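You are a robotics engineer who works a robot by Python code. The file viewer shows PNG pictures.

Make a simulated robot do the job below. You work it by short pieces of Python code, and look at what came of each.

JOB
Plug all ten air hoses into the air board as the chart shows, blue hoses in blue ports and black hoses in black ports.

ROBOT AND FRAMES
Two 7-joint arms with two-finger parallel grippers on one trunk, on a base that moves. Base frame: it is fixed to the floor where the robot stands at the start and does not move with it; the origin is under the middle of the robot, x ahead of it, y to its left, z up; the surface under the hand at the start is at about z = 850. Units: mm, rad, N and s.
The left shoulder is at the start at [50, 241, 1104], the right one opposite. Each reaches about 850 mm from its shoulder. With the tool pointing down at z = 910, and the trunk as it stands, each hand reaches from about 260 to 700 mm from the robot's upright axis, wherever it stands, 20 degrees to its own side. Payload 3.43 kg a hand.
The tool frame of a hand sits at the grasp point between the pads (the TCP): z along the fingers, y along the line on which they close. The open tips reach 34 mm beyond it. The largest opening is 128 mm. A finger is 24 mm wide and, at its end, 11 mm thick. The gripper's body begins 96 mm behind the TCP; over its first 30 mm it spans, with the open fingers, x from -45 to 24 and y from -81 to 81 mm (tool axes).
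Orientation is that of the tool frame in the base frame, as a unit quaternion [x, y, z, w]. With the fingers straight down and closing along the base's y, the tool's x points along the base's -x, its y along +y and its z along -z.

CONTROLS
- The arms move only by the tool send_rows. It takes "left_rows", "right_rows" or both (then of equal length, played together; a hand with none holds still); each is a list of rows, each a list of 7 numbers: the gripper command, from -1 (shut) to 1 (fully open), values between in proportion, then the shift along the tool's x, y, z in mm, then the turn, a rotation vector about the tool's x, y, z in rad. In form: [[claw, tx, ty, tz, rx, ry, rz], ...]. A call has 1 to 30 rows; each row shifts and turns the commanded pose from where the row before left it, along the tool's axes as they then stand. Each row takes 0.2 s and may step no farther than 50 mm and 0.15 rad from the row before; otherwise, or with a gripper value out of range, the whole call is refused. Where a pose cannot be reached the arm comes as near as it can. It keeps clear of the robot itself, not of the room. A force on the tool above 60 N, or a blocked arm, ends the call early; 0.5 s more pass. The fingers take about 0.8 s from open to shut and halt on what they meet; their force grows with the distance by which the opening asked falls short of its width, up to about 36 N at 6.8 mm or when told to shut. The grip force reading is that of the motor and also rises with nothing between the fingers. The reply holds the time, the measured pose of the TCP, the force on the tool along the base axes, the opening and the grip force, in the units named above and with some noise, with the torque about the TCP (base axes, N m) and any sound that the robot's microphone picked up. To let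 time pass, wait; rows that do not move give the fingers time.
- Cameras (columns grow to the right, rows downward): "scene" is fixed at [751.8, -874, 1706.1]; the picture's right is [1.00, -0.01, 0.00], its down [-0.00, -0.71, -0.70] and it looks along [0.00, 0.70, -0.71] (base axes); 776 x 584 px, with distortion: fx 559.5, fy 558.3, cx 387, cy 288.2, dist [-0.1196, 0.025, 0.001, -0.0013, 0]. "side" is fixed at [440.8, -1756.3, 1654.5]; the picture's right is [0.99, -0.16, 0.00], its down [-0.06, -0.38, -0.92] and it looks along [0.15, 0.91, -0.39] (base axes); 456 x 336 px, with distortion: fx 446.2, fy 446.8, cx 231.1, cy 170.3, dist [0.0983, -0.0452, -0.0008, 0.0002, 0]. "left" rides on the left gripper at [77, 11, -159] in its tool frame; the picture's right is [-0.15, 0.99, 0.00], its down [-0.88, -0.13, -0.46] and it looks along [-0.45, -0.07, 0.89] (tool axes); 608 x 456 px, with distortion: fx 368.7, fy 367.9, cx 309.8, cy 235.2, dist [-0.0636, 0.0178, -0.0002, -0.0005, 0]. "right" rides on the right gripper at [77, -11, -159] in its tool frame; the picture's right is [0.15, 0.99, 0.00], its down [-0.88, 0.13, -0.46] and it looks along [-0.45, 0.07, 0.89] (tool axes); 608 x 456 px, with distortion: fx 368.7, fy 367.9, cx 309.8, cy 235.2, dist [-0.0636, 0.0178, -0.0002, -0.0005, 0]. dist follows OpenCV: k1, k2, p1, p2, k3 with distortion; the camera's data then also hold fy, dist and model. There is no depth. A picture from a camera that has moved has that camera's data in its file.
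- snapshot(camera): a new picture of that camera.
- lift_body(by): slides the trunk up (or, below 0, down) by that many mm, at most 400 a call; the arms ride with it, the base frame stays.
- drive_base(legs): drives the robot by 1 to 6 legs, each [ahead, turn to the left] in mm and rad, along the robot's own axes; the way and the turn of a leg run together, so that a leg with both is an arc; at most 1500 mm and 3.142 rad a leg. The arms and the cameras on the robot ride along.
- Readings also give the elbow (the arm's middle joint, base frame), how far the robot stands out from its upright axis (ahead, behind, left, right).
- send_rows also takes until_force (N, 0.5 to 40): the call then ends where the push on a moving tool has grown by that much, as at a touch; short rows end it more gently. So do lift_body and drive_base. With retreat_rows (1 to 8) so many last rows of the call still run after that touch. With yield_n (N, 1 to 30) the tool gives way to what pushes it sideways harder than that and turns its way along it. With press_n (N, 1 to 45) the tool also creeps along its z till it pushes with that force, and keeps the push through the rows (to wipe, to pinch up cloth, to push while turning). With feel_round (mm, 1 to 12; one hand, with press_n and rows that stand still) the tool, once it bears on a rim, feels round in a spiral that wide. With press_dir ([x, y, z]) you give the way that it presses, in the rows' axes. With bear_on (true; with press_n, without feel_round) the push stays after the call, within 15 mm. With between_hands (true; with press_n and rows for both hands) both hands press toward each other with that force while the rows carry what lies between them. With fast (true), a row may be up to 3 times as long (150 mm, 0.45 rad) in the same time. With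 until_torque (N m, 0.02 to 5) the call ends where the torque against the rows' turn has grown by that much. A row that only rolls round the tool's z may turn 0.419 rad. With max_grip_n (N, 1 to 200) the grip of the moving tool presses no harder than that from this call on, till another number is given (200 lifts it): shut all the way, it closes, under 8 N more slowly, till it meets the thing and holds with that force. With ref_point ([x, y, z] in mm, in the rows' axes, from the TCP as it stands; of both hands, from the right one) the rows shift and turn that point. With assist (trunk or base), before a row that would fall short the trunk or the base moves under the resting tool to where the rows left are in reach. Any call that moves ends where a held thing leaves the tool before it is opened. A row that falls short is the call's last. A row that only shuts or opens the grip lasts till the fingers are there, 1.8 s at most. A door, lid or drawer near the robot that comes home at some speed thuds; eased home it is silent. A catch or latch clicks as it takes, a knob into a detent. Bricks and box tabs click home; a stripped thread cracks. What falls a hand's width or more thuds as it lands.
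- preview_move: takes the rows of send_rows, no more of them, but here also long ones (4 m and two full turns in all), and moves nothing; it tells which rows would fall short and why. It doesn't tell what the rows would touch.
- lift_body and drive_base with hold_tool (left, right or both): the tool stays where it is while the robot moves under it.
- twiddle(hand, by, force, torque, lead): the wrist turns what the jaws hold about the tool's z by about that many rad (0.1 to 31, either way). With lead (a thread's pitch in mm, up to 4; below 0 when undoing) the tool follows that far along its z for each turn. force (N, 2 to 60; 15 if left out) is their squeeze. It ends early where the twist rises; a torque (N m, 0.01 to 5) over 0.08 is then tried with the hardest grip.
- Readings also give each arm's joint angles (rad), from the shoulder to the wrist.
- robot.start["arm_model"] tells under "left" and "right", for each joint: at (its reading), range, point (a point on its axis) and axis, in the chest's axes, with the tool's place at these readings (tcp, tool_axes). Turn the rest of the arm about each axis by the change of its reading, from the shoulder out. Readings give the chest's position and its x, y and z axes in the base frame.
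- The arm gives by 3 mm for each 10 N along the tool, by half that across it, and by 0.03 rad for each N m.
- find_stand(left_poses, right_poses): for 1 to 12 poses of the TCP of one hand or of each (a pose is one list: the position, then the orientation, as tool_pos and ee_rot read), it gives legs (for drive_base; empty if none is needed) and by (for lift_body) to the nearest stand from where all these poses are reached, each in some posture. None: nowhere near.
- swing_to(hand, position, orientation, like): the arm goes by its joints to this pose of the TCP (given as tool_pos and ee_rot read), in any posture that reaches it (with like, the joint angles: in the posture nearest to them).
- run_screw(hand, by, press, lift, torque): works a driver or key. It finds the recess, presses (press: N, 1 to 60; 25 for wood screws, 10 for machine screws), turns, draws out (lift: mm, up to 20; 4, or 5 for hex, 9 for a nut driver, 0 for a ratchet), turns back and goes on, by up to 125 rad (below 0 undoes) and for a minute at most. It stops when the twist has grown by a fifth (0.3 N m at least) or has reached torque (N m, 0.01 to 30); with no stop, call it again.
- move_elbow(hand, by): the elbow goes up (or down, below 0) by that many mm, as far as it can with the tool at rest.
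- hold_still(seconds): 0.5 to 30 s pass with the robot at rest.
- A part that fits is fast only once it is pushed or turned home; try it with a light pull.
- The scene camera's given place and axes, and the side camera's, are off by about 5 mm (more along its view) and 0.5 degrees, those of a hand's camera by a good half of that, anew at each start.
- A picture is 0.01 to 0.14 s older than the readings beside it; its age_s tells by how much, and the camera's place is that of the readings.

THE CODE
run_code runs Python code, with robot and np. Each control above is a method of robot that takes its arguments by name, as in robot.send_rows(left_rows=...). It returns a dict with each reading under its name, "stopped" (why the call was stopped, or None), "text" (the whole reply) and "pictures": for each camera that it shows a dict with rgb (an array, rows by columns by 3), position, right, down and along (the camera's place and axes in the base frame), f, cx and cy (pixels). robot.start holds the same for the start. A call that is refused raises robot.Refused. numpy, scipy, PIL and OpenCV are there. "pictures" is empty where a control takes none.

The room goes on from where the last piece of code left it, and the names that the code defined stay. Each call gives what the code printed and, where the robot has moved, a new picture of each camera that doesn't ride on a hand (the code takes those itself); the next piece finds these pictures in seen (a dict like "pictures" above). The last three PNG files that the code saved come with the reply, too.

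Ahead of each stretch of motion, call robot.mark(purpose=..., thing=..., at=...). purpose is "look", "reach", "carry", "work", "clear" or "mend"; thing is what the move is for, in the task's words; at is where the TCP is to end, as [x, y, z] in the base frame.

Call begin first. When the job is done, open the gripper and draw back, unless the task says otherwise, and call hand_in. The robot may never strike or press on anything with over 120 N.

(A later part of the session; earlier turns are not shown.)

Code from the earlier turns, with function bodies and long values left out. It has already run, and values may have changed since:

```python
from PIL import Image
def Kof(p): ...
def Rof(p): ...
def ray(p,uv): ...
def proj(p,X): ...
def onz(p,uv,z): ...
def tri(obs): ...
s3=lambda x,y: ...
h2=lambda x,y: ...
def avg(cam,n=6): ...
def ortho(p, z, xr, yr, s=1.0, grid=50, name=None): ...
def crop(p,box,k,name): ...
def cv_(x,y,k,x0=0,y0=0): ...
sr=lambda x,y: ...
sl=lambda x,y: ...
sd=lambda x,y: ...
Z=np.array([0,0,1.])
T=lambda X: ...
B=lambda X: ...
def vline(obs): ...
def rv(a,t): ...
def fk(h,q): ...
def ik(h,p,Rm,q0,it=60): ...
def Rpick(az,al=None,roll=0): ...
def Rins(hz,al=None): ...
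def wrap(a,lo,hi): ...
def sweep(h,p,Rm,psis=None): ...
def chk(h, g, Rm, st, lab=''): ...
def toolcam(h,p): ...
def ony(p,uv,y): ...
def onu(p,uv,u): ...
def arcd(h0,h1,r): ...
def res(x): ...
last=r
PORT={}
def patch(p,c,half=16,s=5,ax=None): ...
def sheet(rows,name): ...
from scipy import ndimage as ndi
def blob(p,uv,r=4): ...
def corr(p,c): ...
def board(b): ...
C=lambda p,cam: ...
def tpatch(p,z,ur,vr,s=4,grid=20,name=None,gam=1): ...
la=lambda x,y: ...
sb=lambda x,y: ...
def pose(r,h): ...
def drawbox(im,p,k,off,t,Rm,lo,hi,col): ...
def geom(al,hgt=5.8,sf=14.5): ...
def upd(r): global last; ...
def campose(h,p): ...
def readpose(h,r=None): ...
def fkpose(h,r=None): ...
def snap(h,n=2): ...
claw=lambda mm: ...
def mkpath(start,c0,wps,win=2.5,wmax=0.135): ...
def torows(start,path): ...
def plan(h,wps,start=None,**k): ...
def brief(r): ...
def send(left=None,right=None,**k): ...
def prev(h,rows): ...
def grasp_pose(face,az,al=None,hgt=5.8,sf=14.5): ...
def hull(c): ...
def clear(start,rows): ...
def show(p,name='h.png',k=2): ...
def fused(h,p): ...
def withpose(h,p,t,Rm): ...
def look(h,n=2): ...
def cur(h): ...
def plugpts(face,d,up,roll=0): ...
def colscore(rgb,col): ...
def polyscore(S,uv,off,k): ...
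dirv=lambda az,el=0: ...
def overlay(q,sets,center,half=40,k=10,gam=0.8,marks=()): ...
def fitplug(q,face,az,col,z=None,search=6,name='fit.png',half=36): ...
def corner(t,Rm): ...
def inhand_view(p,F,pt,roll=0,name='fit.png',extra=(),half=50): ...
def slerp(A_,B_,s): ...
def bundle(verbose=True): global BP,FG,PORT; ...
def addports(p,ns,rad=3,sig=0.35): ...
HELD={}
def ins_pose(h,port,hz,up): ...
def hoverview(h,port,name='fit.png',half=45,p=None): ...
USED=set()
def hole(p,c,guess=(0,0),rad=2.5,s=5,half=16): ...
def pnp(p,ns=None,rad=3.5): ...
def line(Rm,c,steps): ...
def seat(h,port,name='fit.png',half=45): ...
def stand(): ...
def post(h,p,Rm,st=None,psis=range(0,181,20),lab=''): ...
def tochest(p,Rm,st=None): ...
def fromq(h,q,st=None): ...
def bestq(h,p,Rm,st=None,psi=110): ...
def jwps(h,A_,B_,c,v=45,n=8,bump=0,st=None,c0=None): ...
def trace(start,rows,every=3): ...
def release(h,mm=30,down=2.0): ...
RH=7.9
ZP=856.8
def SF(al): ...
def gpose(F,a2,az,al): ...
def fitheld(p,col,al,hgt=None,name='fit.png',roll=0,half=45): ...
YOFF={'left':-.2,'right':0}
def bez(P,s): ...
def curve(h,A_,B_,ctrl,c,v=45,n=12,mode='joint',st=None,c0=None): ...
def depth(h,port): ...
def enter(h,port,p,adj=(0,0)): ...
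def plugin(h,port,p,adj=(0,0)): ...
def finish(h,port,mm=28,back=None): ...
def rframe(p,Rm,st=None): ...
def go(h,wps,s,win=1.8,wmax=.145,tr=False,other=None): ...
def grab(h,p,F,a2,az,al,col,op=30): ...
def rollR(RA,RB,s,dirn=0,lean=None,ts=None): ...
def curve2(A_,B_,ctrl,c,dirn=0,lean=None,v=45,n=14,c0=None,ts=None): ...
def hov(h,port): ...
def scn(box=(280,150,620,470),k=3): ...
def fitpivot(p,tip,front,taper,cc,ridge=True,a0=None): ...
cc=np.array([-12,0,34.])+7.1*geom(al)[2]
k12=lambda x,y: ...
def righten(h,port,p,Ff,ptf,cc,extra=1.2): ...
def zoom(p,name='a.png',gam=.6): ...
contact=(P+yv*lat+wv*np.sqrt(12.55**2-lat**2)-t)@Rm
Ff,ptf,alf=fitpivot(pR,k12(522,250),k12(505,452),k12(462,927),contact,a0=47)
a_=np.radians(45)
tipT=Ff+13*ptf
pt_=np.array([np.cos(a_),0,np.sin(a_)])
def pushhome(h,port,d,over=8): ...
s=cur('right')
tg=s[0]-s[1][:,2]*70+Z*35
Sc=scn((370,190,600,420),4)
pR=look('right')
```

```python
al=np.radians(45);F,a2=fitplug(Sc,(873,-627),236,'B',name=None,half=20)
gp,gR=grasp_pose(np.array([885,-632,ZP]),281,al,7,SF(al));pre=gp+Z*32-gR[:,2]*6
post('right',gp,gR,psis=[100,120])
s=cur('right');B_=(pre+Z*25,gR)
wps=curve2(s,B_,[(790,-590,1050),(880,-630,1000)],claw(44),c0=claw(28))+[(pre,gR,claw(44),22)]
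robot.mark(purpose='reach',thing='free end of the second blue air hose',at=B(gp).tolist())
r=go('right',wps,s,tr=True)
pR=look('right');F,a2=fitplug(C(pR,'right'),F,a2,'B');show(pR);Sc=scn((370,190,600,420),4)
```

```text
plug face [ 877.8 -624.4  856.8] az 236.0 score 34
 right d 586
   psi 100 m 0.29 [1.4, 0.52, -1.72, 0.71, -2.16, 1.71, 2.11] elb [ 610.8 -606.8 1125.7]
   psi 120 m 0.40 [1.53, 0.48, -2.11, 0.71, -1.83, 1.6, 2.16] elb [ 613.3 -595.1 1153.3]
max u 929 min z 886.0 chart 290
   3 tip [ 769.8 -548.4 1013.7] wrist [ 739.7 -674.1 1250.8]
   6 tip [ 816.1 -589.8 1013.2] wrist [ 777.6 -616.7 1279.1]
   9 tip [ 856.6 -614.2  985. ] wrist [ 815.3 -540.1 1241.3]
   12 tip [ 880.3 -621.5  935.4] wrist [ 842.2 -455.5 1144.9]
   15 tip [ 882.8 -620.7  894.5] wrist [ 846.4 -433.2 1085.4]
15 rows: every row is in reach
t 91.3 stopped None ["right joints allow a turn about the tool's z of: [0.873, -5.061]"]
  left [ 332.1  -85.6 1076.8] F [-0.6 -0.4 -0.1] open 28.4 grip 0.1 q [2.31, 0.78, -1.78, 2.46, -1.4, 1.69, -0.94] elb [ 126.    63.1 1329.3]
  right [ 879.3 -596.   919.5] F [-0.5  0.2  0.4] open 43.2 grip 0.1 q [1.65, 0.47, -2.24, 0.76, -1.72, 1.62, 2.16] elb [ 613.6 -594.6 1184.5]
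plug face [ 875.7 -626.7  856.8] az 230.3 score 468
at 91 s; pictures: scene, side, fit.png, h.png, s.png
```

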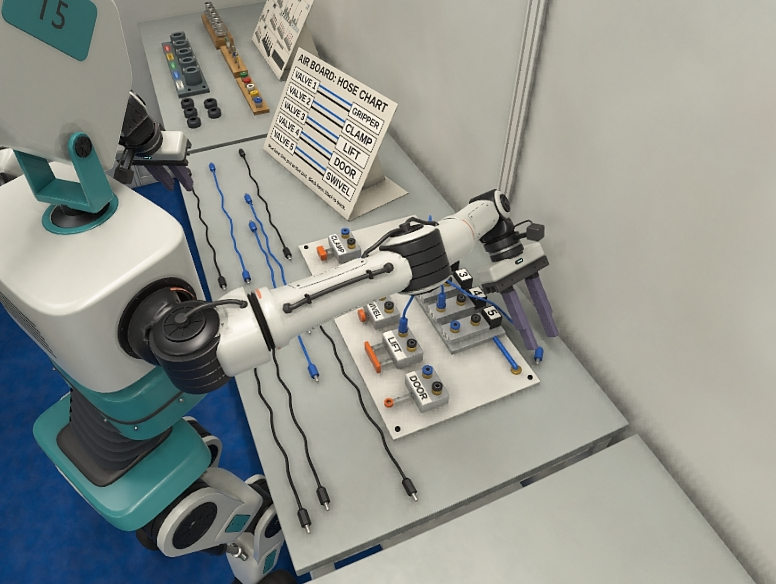

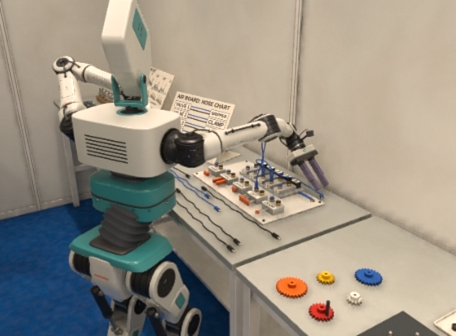

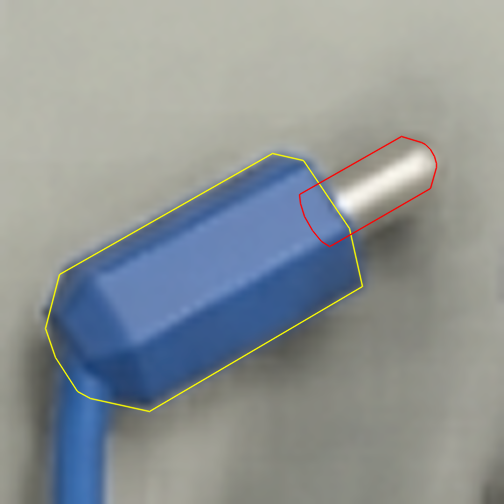

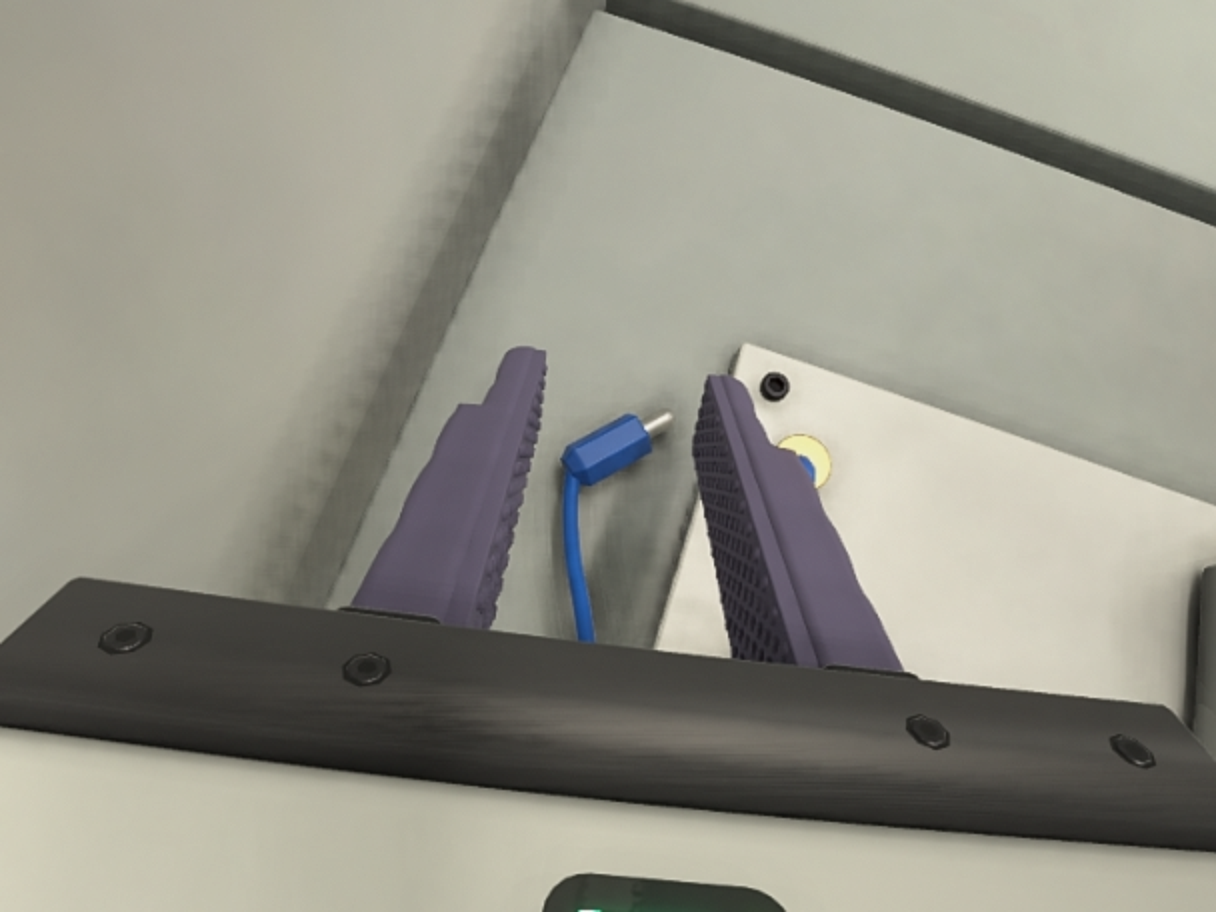

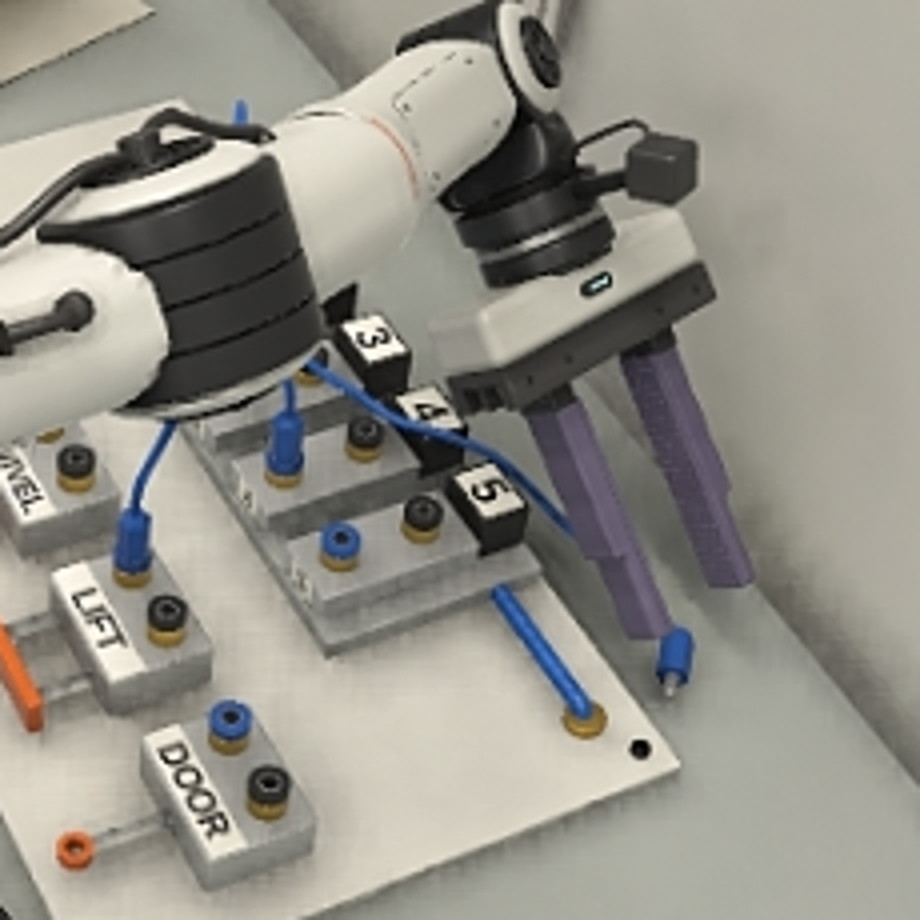

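```python
s=pR['tool'];cpose=lambda c,Rm:np.array(c,float)-Rm@[-12,0,34]
gR=Rpick(281,al);a=cpose([884,-624.5,851.5],gR);b=cpose([893,-623,851.5],gR)
robot.mark(purpose='work',thing='free plug of the blue air hose, turned straight',at=B(b).tolist())
rows=plan('right',[(a+Z*6,gR,claw(44),15),(a,gR,claw(44),8)],start=s,win=1.2)
rows+=[[claw(44-(i+1)*24/5)]+(gR.T@(b-a)/5).tolist()+[0,0,0] for i in range(5)];prev('right',rows);clear(s,rows)
r=send(right=rows)
pR=look('right');F,a2=fitplug(C(pR,'right'),(892,-631),268,'B');print(corner(*pR['tool']))
```

```text
9 rows: every row is in reach
max u 940 min z 851.5 chart 292
t 93.4 stopped None ["right joints allow a turn about the tool's z of: [0.873, -5.061]"]
  left [ 332.   -85.5 1076.8] F [-0.9  0.8  0.3] open 28.4 grip 0.1 q [2.31, 0.78, -1.78, 2.46, -1.4, 1.68, -0.94] elb [ 125.3   61.9 1329.7]
  right [ 888.2 -609.1  885.2] F [ 0.1 -0.7  0.4] open 19.8 grip 0.1 q [1.54, 0.45, -2.18, 0.62, -1.76, 1.57, 2.1] elb [ 610.6 -588.1 1151.2]
plug face [ 889.1 -627.9  856.8] az 250.9 score -442
[ 891.8 -624.7  853. ]
at 93 s; pictures: scene, side, fit.png
```

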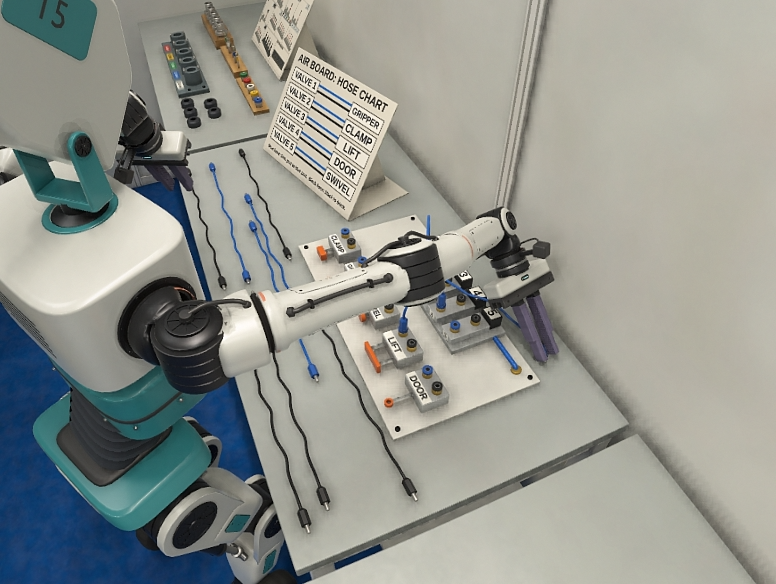

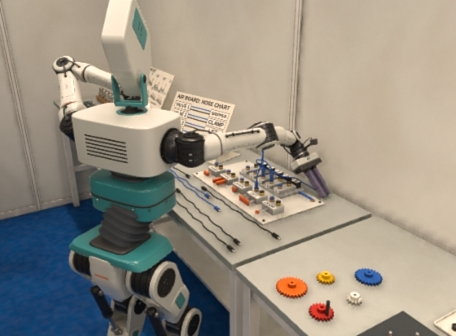

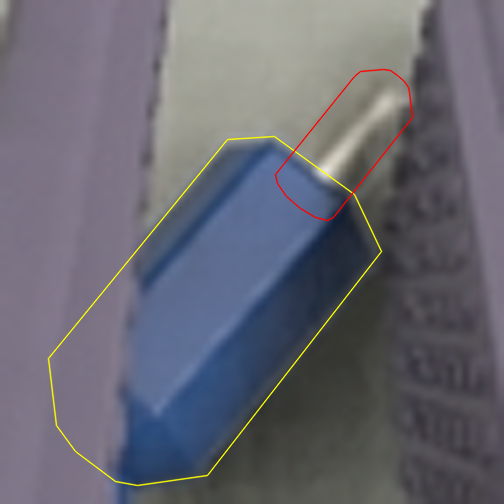

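```python
r=send(right=[[claw(13.5)]+(gR.T@np.array([0,1.0,-1.2])).tolist()+[0,0,0],[claw(13.5),0,0,0,0,0,0],[claw(13.5),0,0,0,0,0,0]])
pR=look('right');F,a2=fitplug(C(pR,'right'),(893,-630),275,'B',name=None);print(corner(*pR['tool']));zoom(pR)
```

```text
t 94.2 stopped None ["right joints allow a turn about the tool's z of: [0.873, -5.061]"]
  left [ 331.7  -85.6 1076.9] F [ 0.3 -0.3 -0.5] open 28.4 grip 0.1 q [2.31, 0.78, -1.78, 2.46, -1.4, 1.68, -0.94] elb [ 125.3   61.9 1329.7]
  right [ 888.5 -610.   886.2] F [ 1.1 -1.1  5.6] open 14.6 grip 12.4 q [1.54, 0.46, -2.19, 0.64, -1.77, 1.57, 2.12] elb [ 612.9 -590.5 1153. ]
plug face [ 892.4 -628.1  856.8] az 276.1 score -697
[ 892.1 -625.8  854.7]
at 94 s; pictures: scene, side, a.png
```

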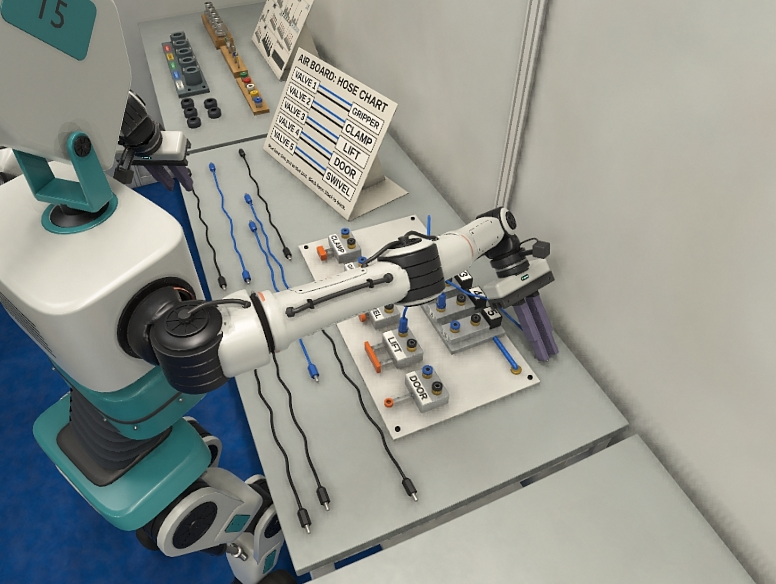

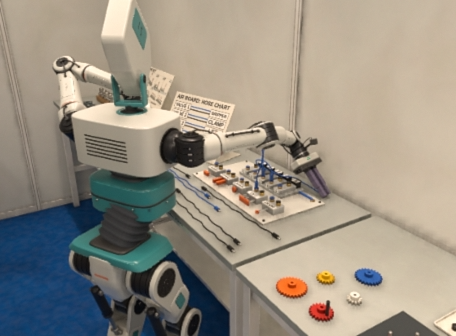

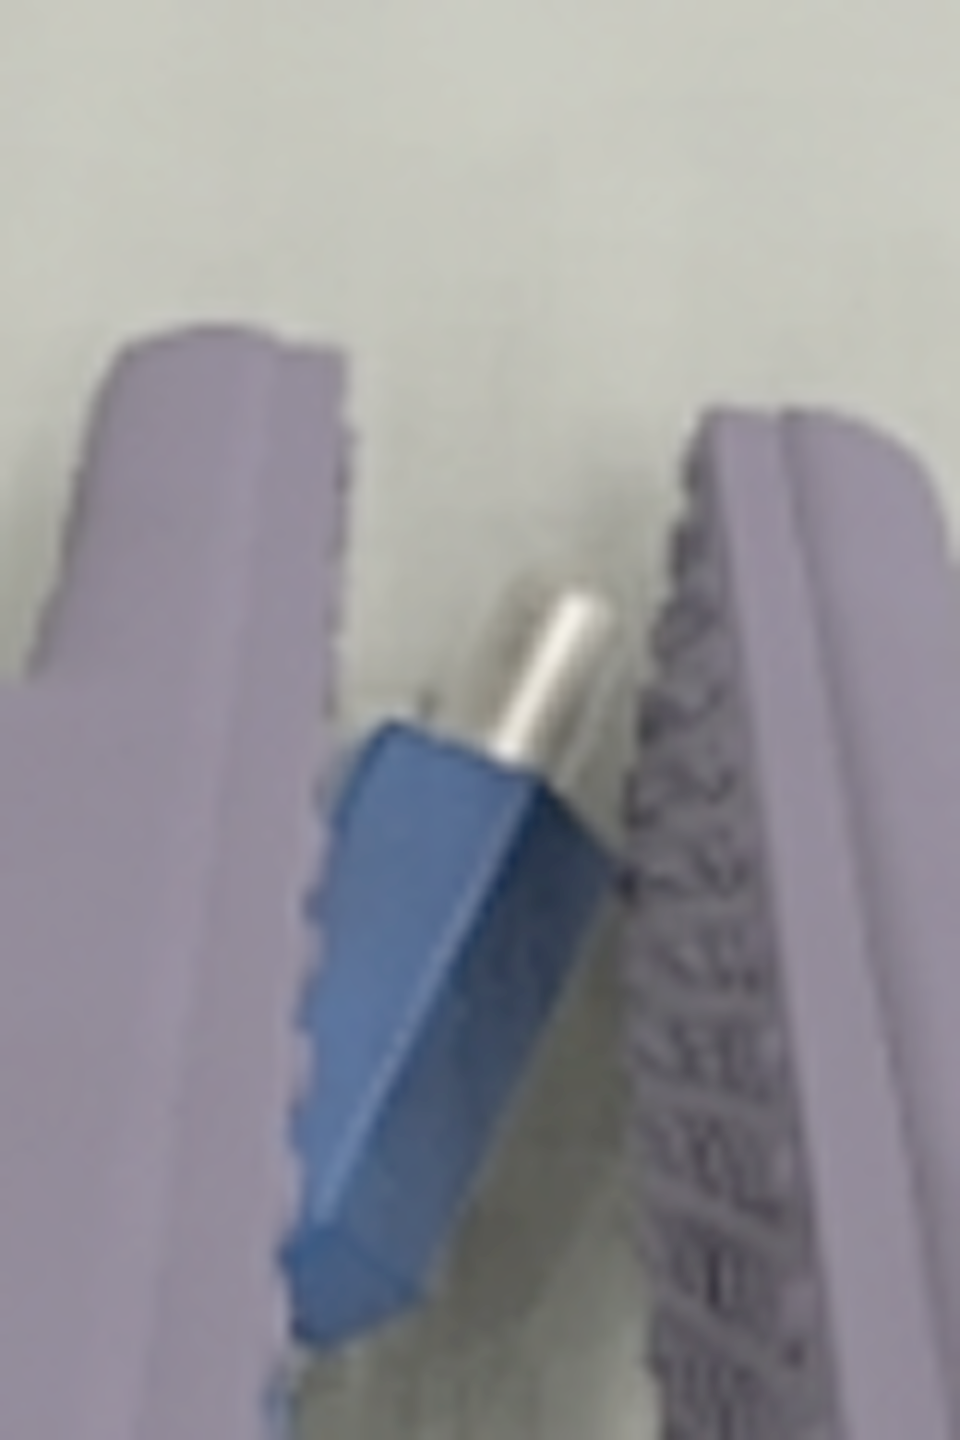

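```python
def gpose(F,a2,az,al,roll=0,op=28):
    k=SF(al)+1;cen=np.array(F,float)-k*dirv(a2);rr=abs(np.radians(roll));hg=7.0-(op/2+4)*np.sin(rr)
    Rm=Rpick(az,al,roll);Ft,pt,nt=geom(al,hg,SF(al));return cen+k*dirv(az)-Rm@Ft,Rm
F=np.array([890.5,-628.3,ZP]);a2=263
gp,gR=gpose(F,a2,278,al,10,27);print(gR[:,2]*264);post('right',gp,gR,psis=[120])
r=send(right=[[claw(30),0,0,0,0,0,0]])
s=cur('right');robot.mark(purpose='reach',thing='free plug of the blue air hose',at=B(gp).tolist())
r=go('right',[(gp+Z*9,gR,claw(30),10)],s,win=1.2)
pR=look('right');F,a2=fitplug(C(pR,'right'),F,a2,'B')
```

```text
[  58.1 -180.3 -183.8]
 right d 574
   psi 120 m 0.43 [1.56, 0.52, -2.13, 0.83, -1.89, 1.56, 2.39] elb [ 614.4 -608.9 1161.7]
t 95.2 stopped None ["right joints allow a turn about the tool's z of: [0.873, -5.061]"]
  left [ 332.   -85.5 1076.9] F [-0.  -0.9  0.2] open 28.4 grip 0.1 q [2.31, 0.78, -1.78, 2.46, -1.4, 1.68, -0.94] elb [ 125.3   61.9 1329.7]
  right [ 888.9 -609.9  885.7] F [ 0.2  0.  -0.4] open 30.1 grip 0.0 q [1.54, 0.46, -2.19, 0.64, -1.77, 1.57, 2.12] elb [ 612.9 -590.5 1153. ]
max u 935 min z 854.2 chart 291
3 rows: every row is in reach
t 96.3 stopped None ["right joints allow a turn about the tool's z of: [0.524, -5.411]"]
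  left [ 332.2  -85.5 1076.8] F [-0.4 -0.1 -0.2] open 28.4 grip 0.1 q [2.31, 0.78, -1.78, 2.46, -1.4, 1.68, -0.94] elb [ 125.3   61.9 1329.7]
  right [ 885.4 -596.7  893.7] F [ 0.5  0.2 -0.3] open 30.1 grip 0.1 q [1.61, 0.52, -2.2, 0.84, -1.82, 1.55, 2.39] elb [ 614.8 -605.9 1173.4]
plug face [ 890.5 -624.3  856.8] az 259.4 score 355
at 96 s; pictures: scene, side, fit.png
```

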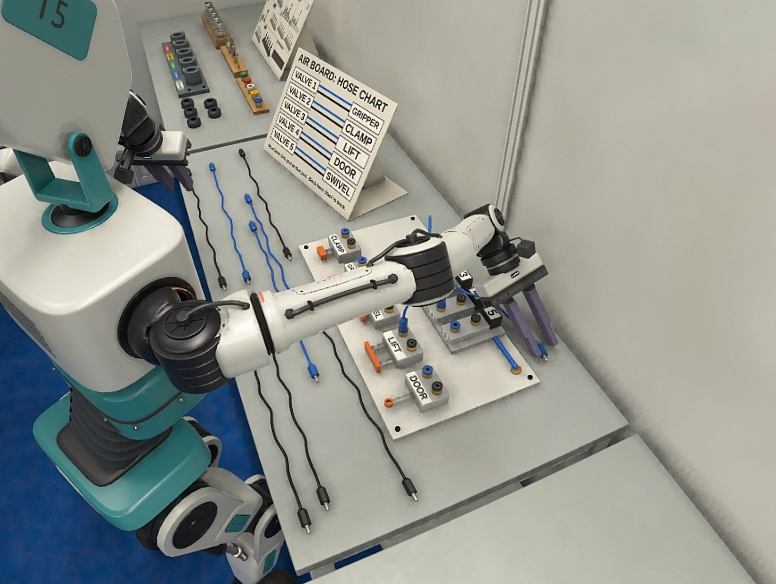

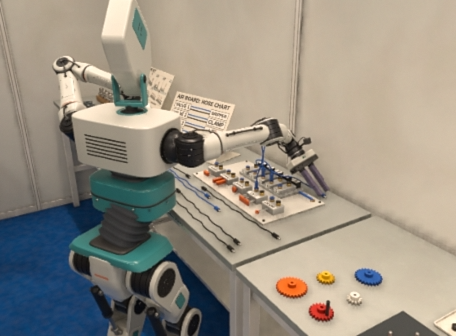

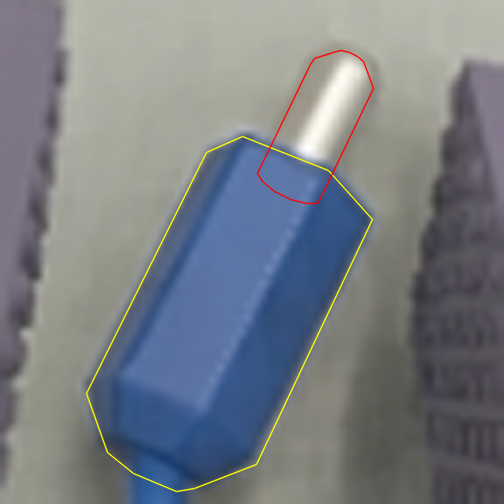

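```python
def grab(h,p,F,a2,az,al,col,op=27,roll=0):
    gp,gR=gpose(F,a2,az,al,roll,op);gp=gp-0.5*Z;s=p['tool']
    wps=([(gp+Z*7,gR,claw(op),14)] if s[0][2]-gp[2]>12 else [])+[(gp,gR,claw(op),7)]
    rows=plan(h,wps,start=s,win=1.3);clear(s,rows)
    r=send(**{h:rows+[[-1,0,0,0,0,0,0]]})
    p=look(h);t,Rm=p['tool'];c=corner(t,Rm);flat=r[h+'_opening']<13.6;hg0=7.2-(op/2+4)*np.sin(abs(np.radians(roll)))
    hg=F[2]+(0.6 if flat else 0)-c[2];print('corner',c,'flat',flat,'hgt seen %.1f'%hg)
    fitheld(p,col,al,float(np.clip(hg0+.7*(hg-hg0),3,7.8)),roll=np.pi/6 if flat else 0);return p
def fitheld(p,col,al,hgt=None,name='fit.png',roll=0,half=45):
    h=p['h'];q=C(p,h);t,Rm=p['tool'];w=lambda X:proj(q,B(t+np.atleast_2d(X)@Rm.T))
    F0,pt,nt=geom(al,hgt,SF(al));ss=np.arange(-6,6,.1);g=p['rgb'].astype(np.float32);ch=(g[...,0] if col=='B' else g.mean(2))
    top=(lambda y:RH*.97-abs(y)*.577) if roll else (lambda y:RH*.866)
    prof=np.array([np.mean(ndi.map_coordinates(ch,w([F0+s_*pt+nt*top(y)+[0,y,0] for y in (-2.5,-1.2,0,1.2,2.5)])[:,::-1].T,order=1)) for s_ in ss])
    d=ndi.gaussian_filter1d(prof,4,order=1);ds=ss[np.argmax(d)]
    F=F0+ds*pt;HELD[h]=(F+[0,YOFF[h],0],pt,al);ROLL[h]=roll;print('held: hgt %.1f slide %.1f edge %.1f'%(hgt,ds,d.max()))
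    return inhand_view(p,HELD[h][0],pt,roll,name,half=half)
ROLL={'left':0,'right':0}
pR=grab('right',pR,F,a2,273,al,'B',27,10)
```

```text
max u 934 min z 848.1 chart 290
t 97.7 stopped None ["right joints allow a turn about the tool's z of: [0.524, -5.236]"]
  left [ 331.7  -85.5 1076.8] F [-0.3  0.2 -0.3] open 28.4 grip 0.0 q [2.31, 0.78, -1.78, 2.46, -1.4, 1.68, -0.94] elb [ 125.3   61.9 1329.7]
  right [ 889.  -592.9  885.3] F [-1.2  0.5  2.3] open 13.2 grip 36.0 q [1.52, 0.41, -2.18, 0.61, -1.79, 1.58, 2.35] elb [ 610.4 -574.8 1149.7]
corner [ 894.7 -608.5  852.6] flat True hgt seen 4.8
held: hgt 4.6 slide 3.6 edge 8.4
at 98 s; pictures: scene, side, fit.png
```

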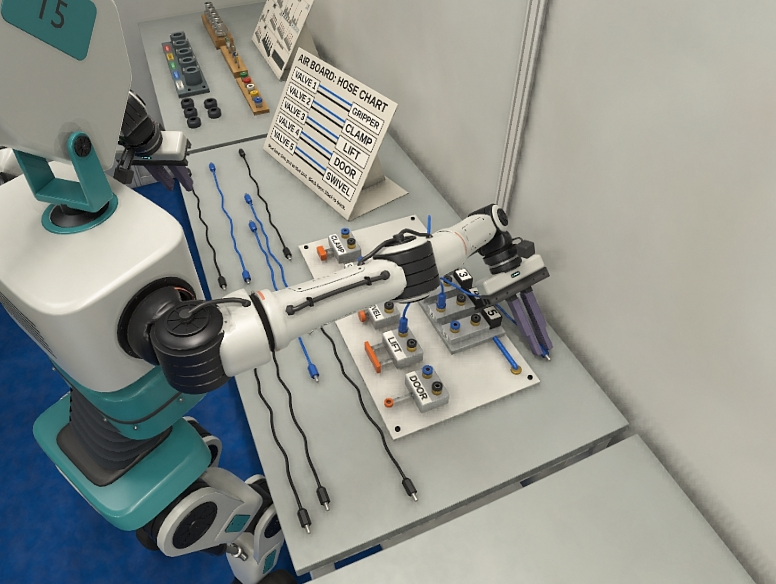

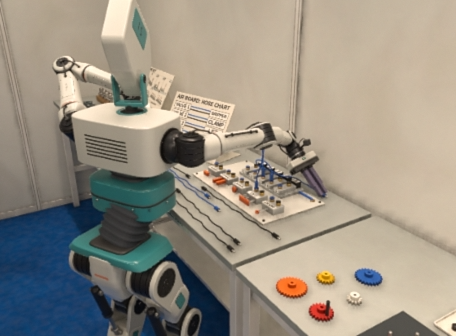

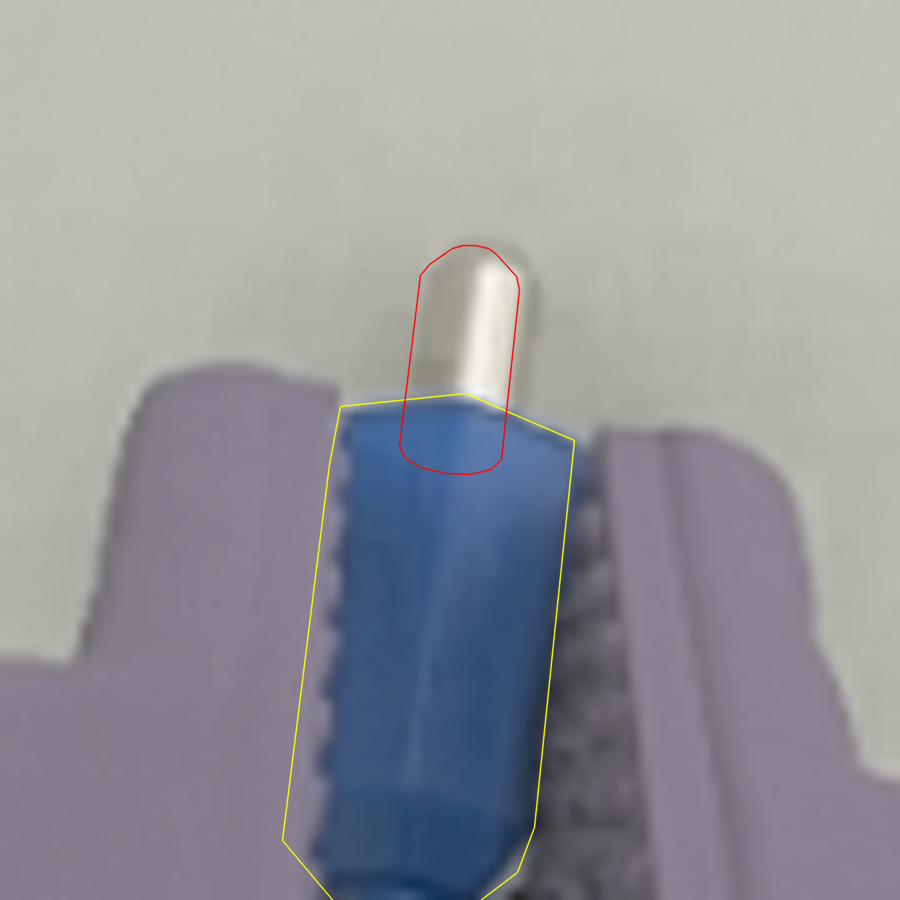

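```python
Fh,pt,_=HELD['right'];HELD['right']=(Fh+[0,.5,0],pt,al)
s=pR['tool'];hp,hR=ins_pose('right','doorB',262,9)
A_=(s[0]+[-3,0,35],s[1]);B_=(hp+Z*25,hR)
wps=[(A_[0],A_[1],-1,25)]+curve2(A_,B_,[(880,-720,1230),(680,-700,1260)],-1,v=38)+[(hp,hR,-1,22)]
robot.mark(purpose='carry',thing='blue air hose to Door',at=B(hp).tolist())
r=go('right',wps,s,tr=True)
def hoverview(h,port,name='fit.png',half=45,p=None):
    p=p or look(h);q=C(p,h);t,Rm=p['tool'];F,pt,al=HELD[h]
    a=np.arange(24)*np.pi/12;c=np.c_[np.cos(a),np.sin(a),0*a];uv,P,sc=hole(q,PORT[port],(0,0),3);tip=t+Rm@(F+13*pt)
    b,pn=plugpts(F,pt,np.array([pt[2],0,-pt[0]]),ROLL[h]);w=lambda X:proj(q,B(t+np.atleast_2d(X)@Rm.T));nt=np.array([pt[2],0,-pt[0]])
    im=overlay(q,[(w(b),(255,255,0)),(w(pn),(255,0,0)),(proj(q,B(PORT[port]+3.7*c)),(0,255,0))],w(F+1*pt),50,9,0.65,[(proj(q,B([tip[0],tip[1],PORT[port][2]])),(255,0,255)),(w(F-24*pt+nt*RH*(.97 if ROLL[h] else .866)),(255,255,0))])
    if name:Image.fromarray(im).save(name)
    print('port seen-model',P-PORT[port],'score %.0f'%sc,'tip-port(model)',tip-PORT[port],'axis',Rm@pt*100);return p,P,im
pR=hov('right','doorB');Sc=scn()
```

```text
max u 935 min z 857.1 chart 288
   3 tip [ 889.1 -623.3  916. ] wrist [ 846.1 -439.8 1109.3]
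   6 tip [ 876.  -652.  1014.4] wrist [ 829.3 -506.5 1237. ]
   9 tip [ 842.6 -675.6 1106. ] wrist [ 793.4 -587.  1356.3]
   12 tip [ 771.2 -682.4 1163.8] wrist [ 723.4 -690.1 1429.4]
   15 tip [ 696.2 -654.4 1115.4] wrist [ 656.5 -761.7 1359.9]
   18 tip [ 661.8 -618.  1021.8] wrist [ 630.5 -782.7 1233.4]
   21 tip [ 651.9 -595.9  940.8] wrist [ 625.3 -785.  1131.7]
22 rows: every row is in reach
t 102.6 stopped None ["right joints allow a turn about the tool's z of: [0.873, -5.236]"]
  left [ 332.2  -85.5 1076.9] F [-0.2  0.4 -0.2] open 28.4 grip 0.1 q [2.31, 0.78, -1.78, 2.46, -1.4, 1.68, -0.94] elb [ 125.3   61.9 1329.7]
  right [ 647.5 -622.8  955.3] F [ 0.6 -0.6  0. ] open 13.1 grip 36.2 q [2.41, 2.13, -2.22, 1.99, -1.27, 1.35, 2.18] elb [ 354.5 -903.9 1055. ]
pnp [-0.7 -0.2 -0.3  0.3 -0.5  0.6] [('doorB', 0.2), ('doorK', 0.1), ('v2B', 0.1), ('v5B', 0.4)]
port seen-model [-0.   0.3  0. ] score 57 tip-port(model) [-1.7 -2.5  5.5] axis [   0.5    0.8 -100. ]
at 103 s; pictures: scene, side, h.png, s.png
```

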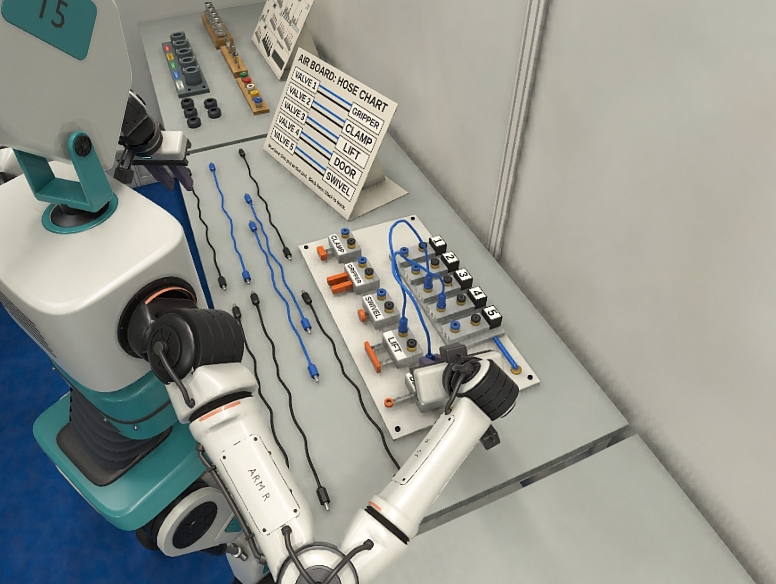

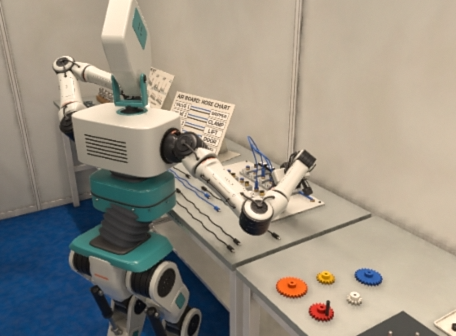

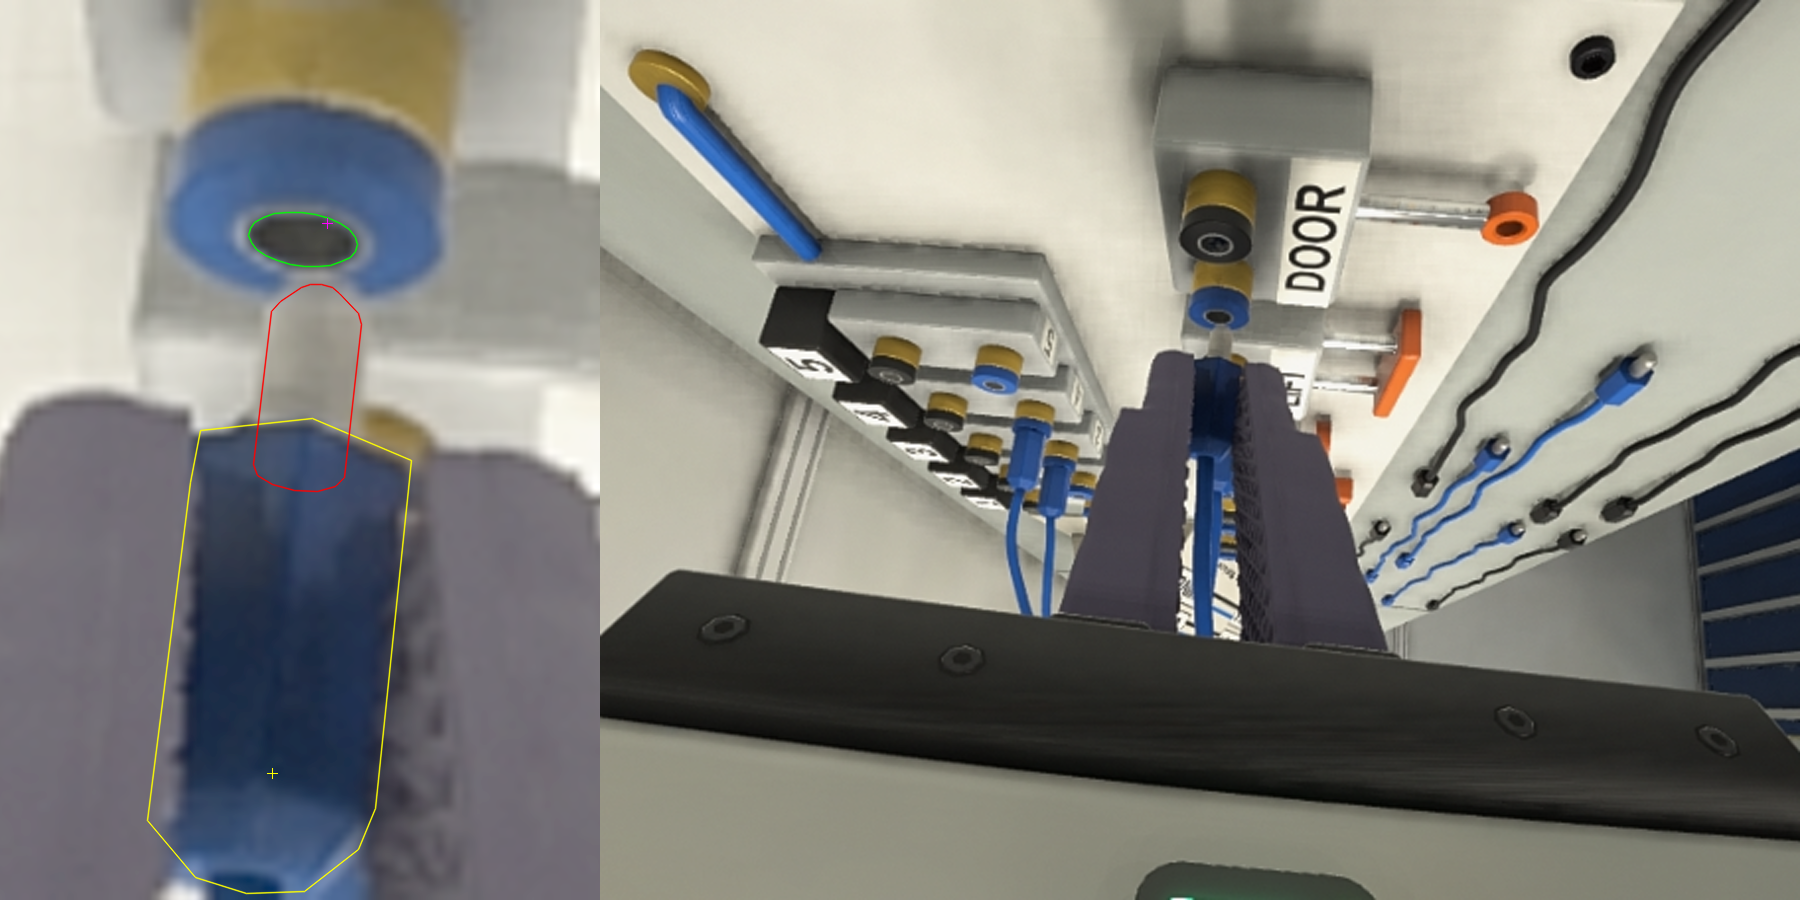

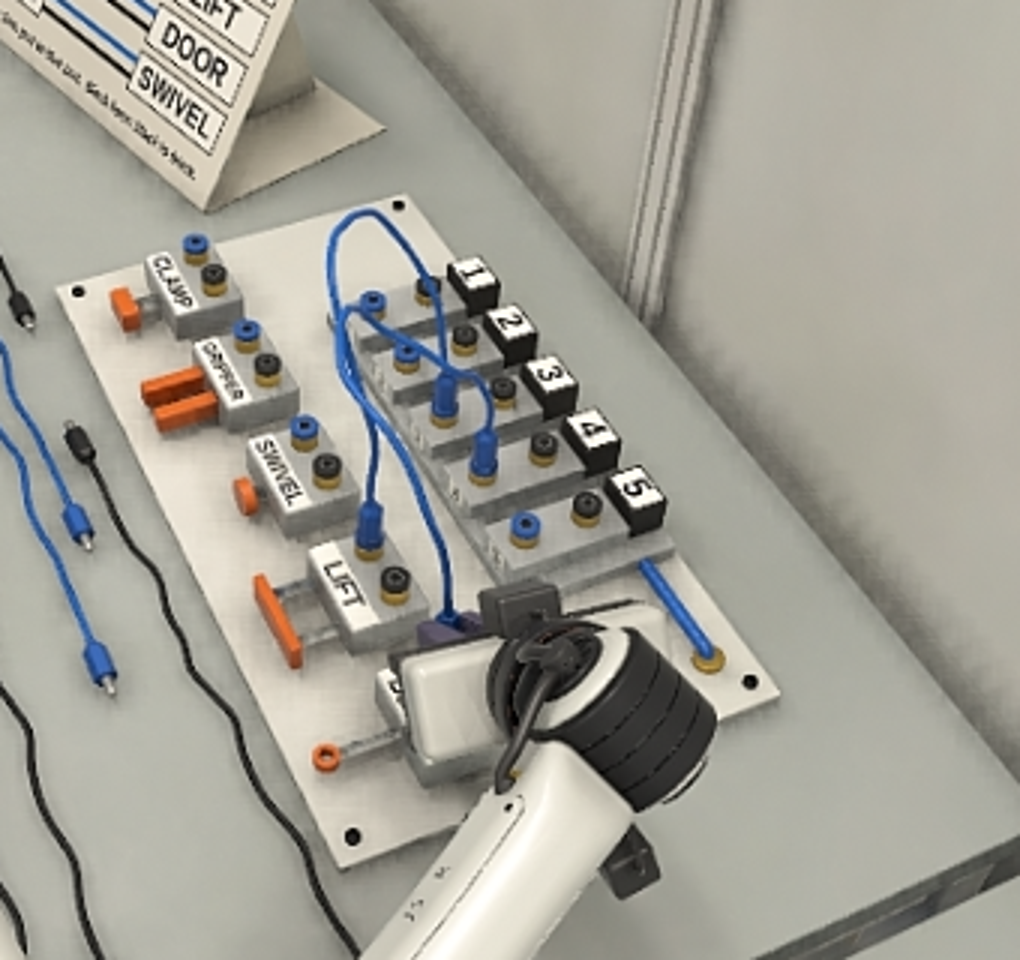

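```python
def ovpx(p,x,y):
    h=p['h'];t,Rm=p['tool'];F,pt,al_=HELD[h];off=np.round(proj(C(p,h),B(t+Rm@(F+pt)))-50);return np.array(cv_(x+150,y,9,*off))
Fh,pt,_=HELD['right'];cc=Fh-17.5*pt;cc[1]=0
Ff,ptf,alf=fitpivot(pR,ovpx(pR,318,274),ovpx(pR,298,420),ovpx(pR,268,790),cc,a0=42)
t,Rm=pR['tool'];print(t+Rm@(Ff+13*ptf)-PORT['doorB'],t+Rm@(Fh+13*pt)-PORT['doorB']);zoom(pR)
```

```text
F [ 5.7  0.1 43.3] alpha 40.7 pivot to face 17.2 res [ 0.2 -0.  -0.4  0.3 -0.1]
[-1.7 -4.8  5.8] [-1.7 -2.5  5.5]
at 103 s; pictures: a.png
```

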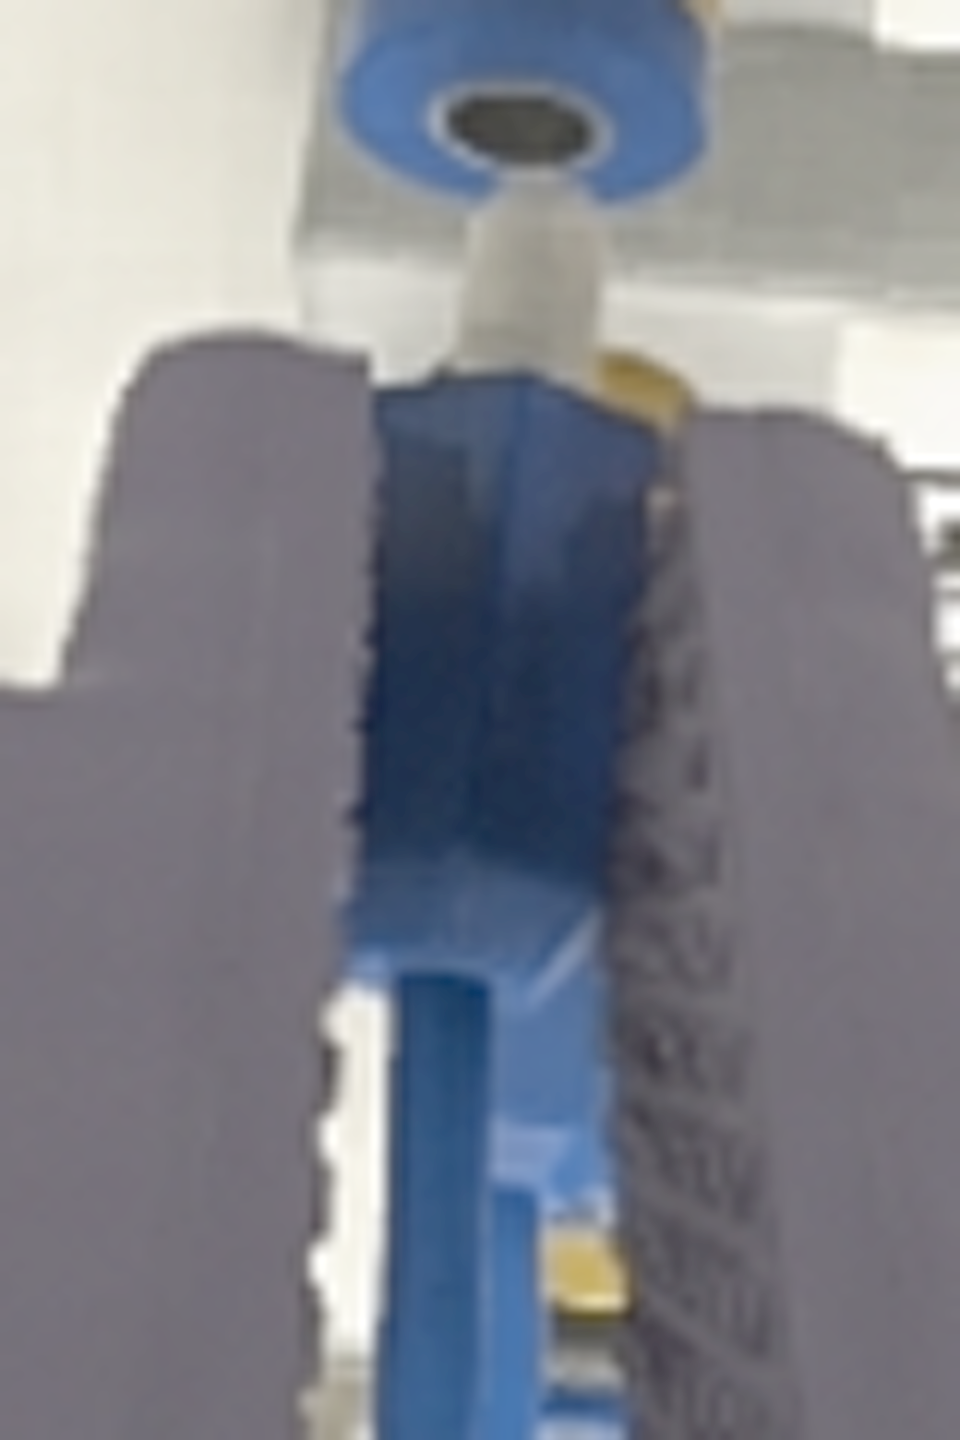

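```python
HELD['right']=(Fh+0.7*geom(al)[2]+0.2*pt,pt,al)
def finish(h,port,mm=28,back=None):
    t,Rm=readpose(h);f=last[h+'_force'][2];up=OVER[0]+3 if back is None else back
    robot.mark(purpose='work',thing='light pull on the hose in '+port,at=B(t).tolist())
    r=send(**{h:line(Rm,-1,[[0,0,up*.6],[0,0,up*.4]])});d=depth(h,port);print('pull',r[h+'_force'][2],'tip-port',d)
    USED.add(port);release(h,mm);return d
OVER=[11.]
def pushhome(h,port,d,over=8):
    Rm=readpose(h)[1];L_=min(13+d[2],6)+over+2;n=int(np.ceil(L_/2.5))
    r=send(**{h:line(Rm,-1,[[0,0,-L_/n]]*n)},until_force=30);OVER[0]=(9+L_-13) if not r['stopped'] else 0
    d=depth(h,port);print('tip-port',d,'heard',r.get('heard'));return r,d
r,d=plugin('right','doorB',pR);p2,_=seat('right','doorB')
```

```text
t 104.3 stopped None ["right joints allow a turn about the tool's z of: [0.873, -5.236]"]
  left [ 331.7  -85.1 1076.7] F [-0.7  0.5  0.3] open 28.4 grip 0.0 q [2.31, 0.78, -1.78, 2.46, -1.4, 1.68, -0.94] elb [ 125.3   61.9 1329.7]
  right [ 648.8 -618.   944.3] F [-1.5  2.2  3.3] open 13.1 grip 36.4 q [2.4, 2.13, -2.26, 1.98, -1.26, 1.31, 2.15] elb [ 356.1 -902.5 1053.6]
tip-port [ 0.8  1.3 -5.7]
t 105.9 stopped None ["right joints allow a turn about the tool's z of: [0.873, -5.061]", 'heard: snap']
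  left [ 330.9  -86.6 1077.9] F [-1.2  0.7 -0.3] open 28.4 grip 0.0 q [2.31, 0.78, -1.78, 2.46, -1.4, 1.68, -0.94] elb [ 126.3   66.1 1328.5]
  right [ 651.  -618.4  935.8] F [-4.5 -3.3 17.8] open 13.1 grip 35.8 q [2.41, 2.14, -2.29, 1.97, -1.27, 1.29, 2.13] elb [ 352.4 -901.1 1052.8]
tip-port [  1.8   1.7 -14.6] heard snap
pnp [-1.   0.1  0.3  0.5 -0.4  0.4] [('doorK', 0.1), ('v5B', 0.2)]
face-port [ 0.1  1.3 -1.5]
at 106 s; pictures: scene, side, fit.png
```

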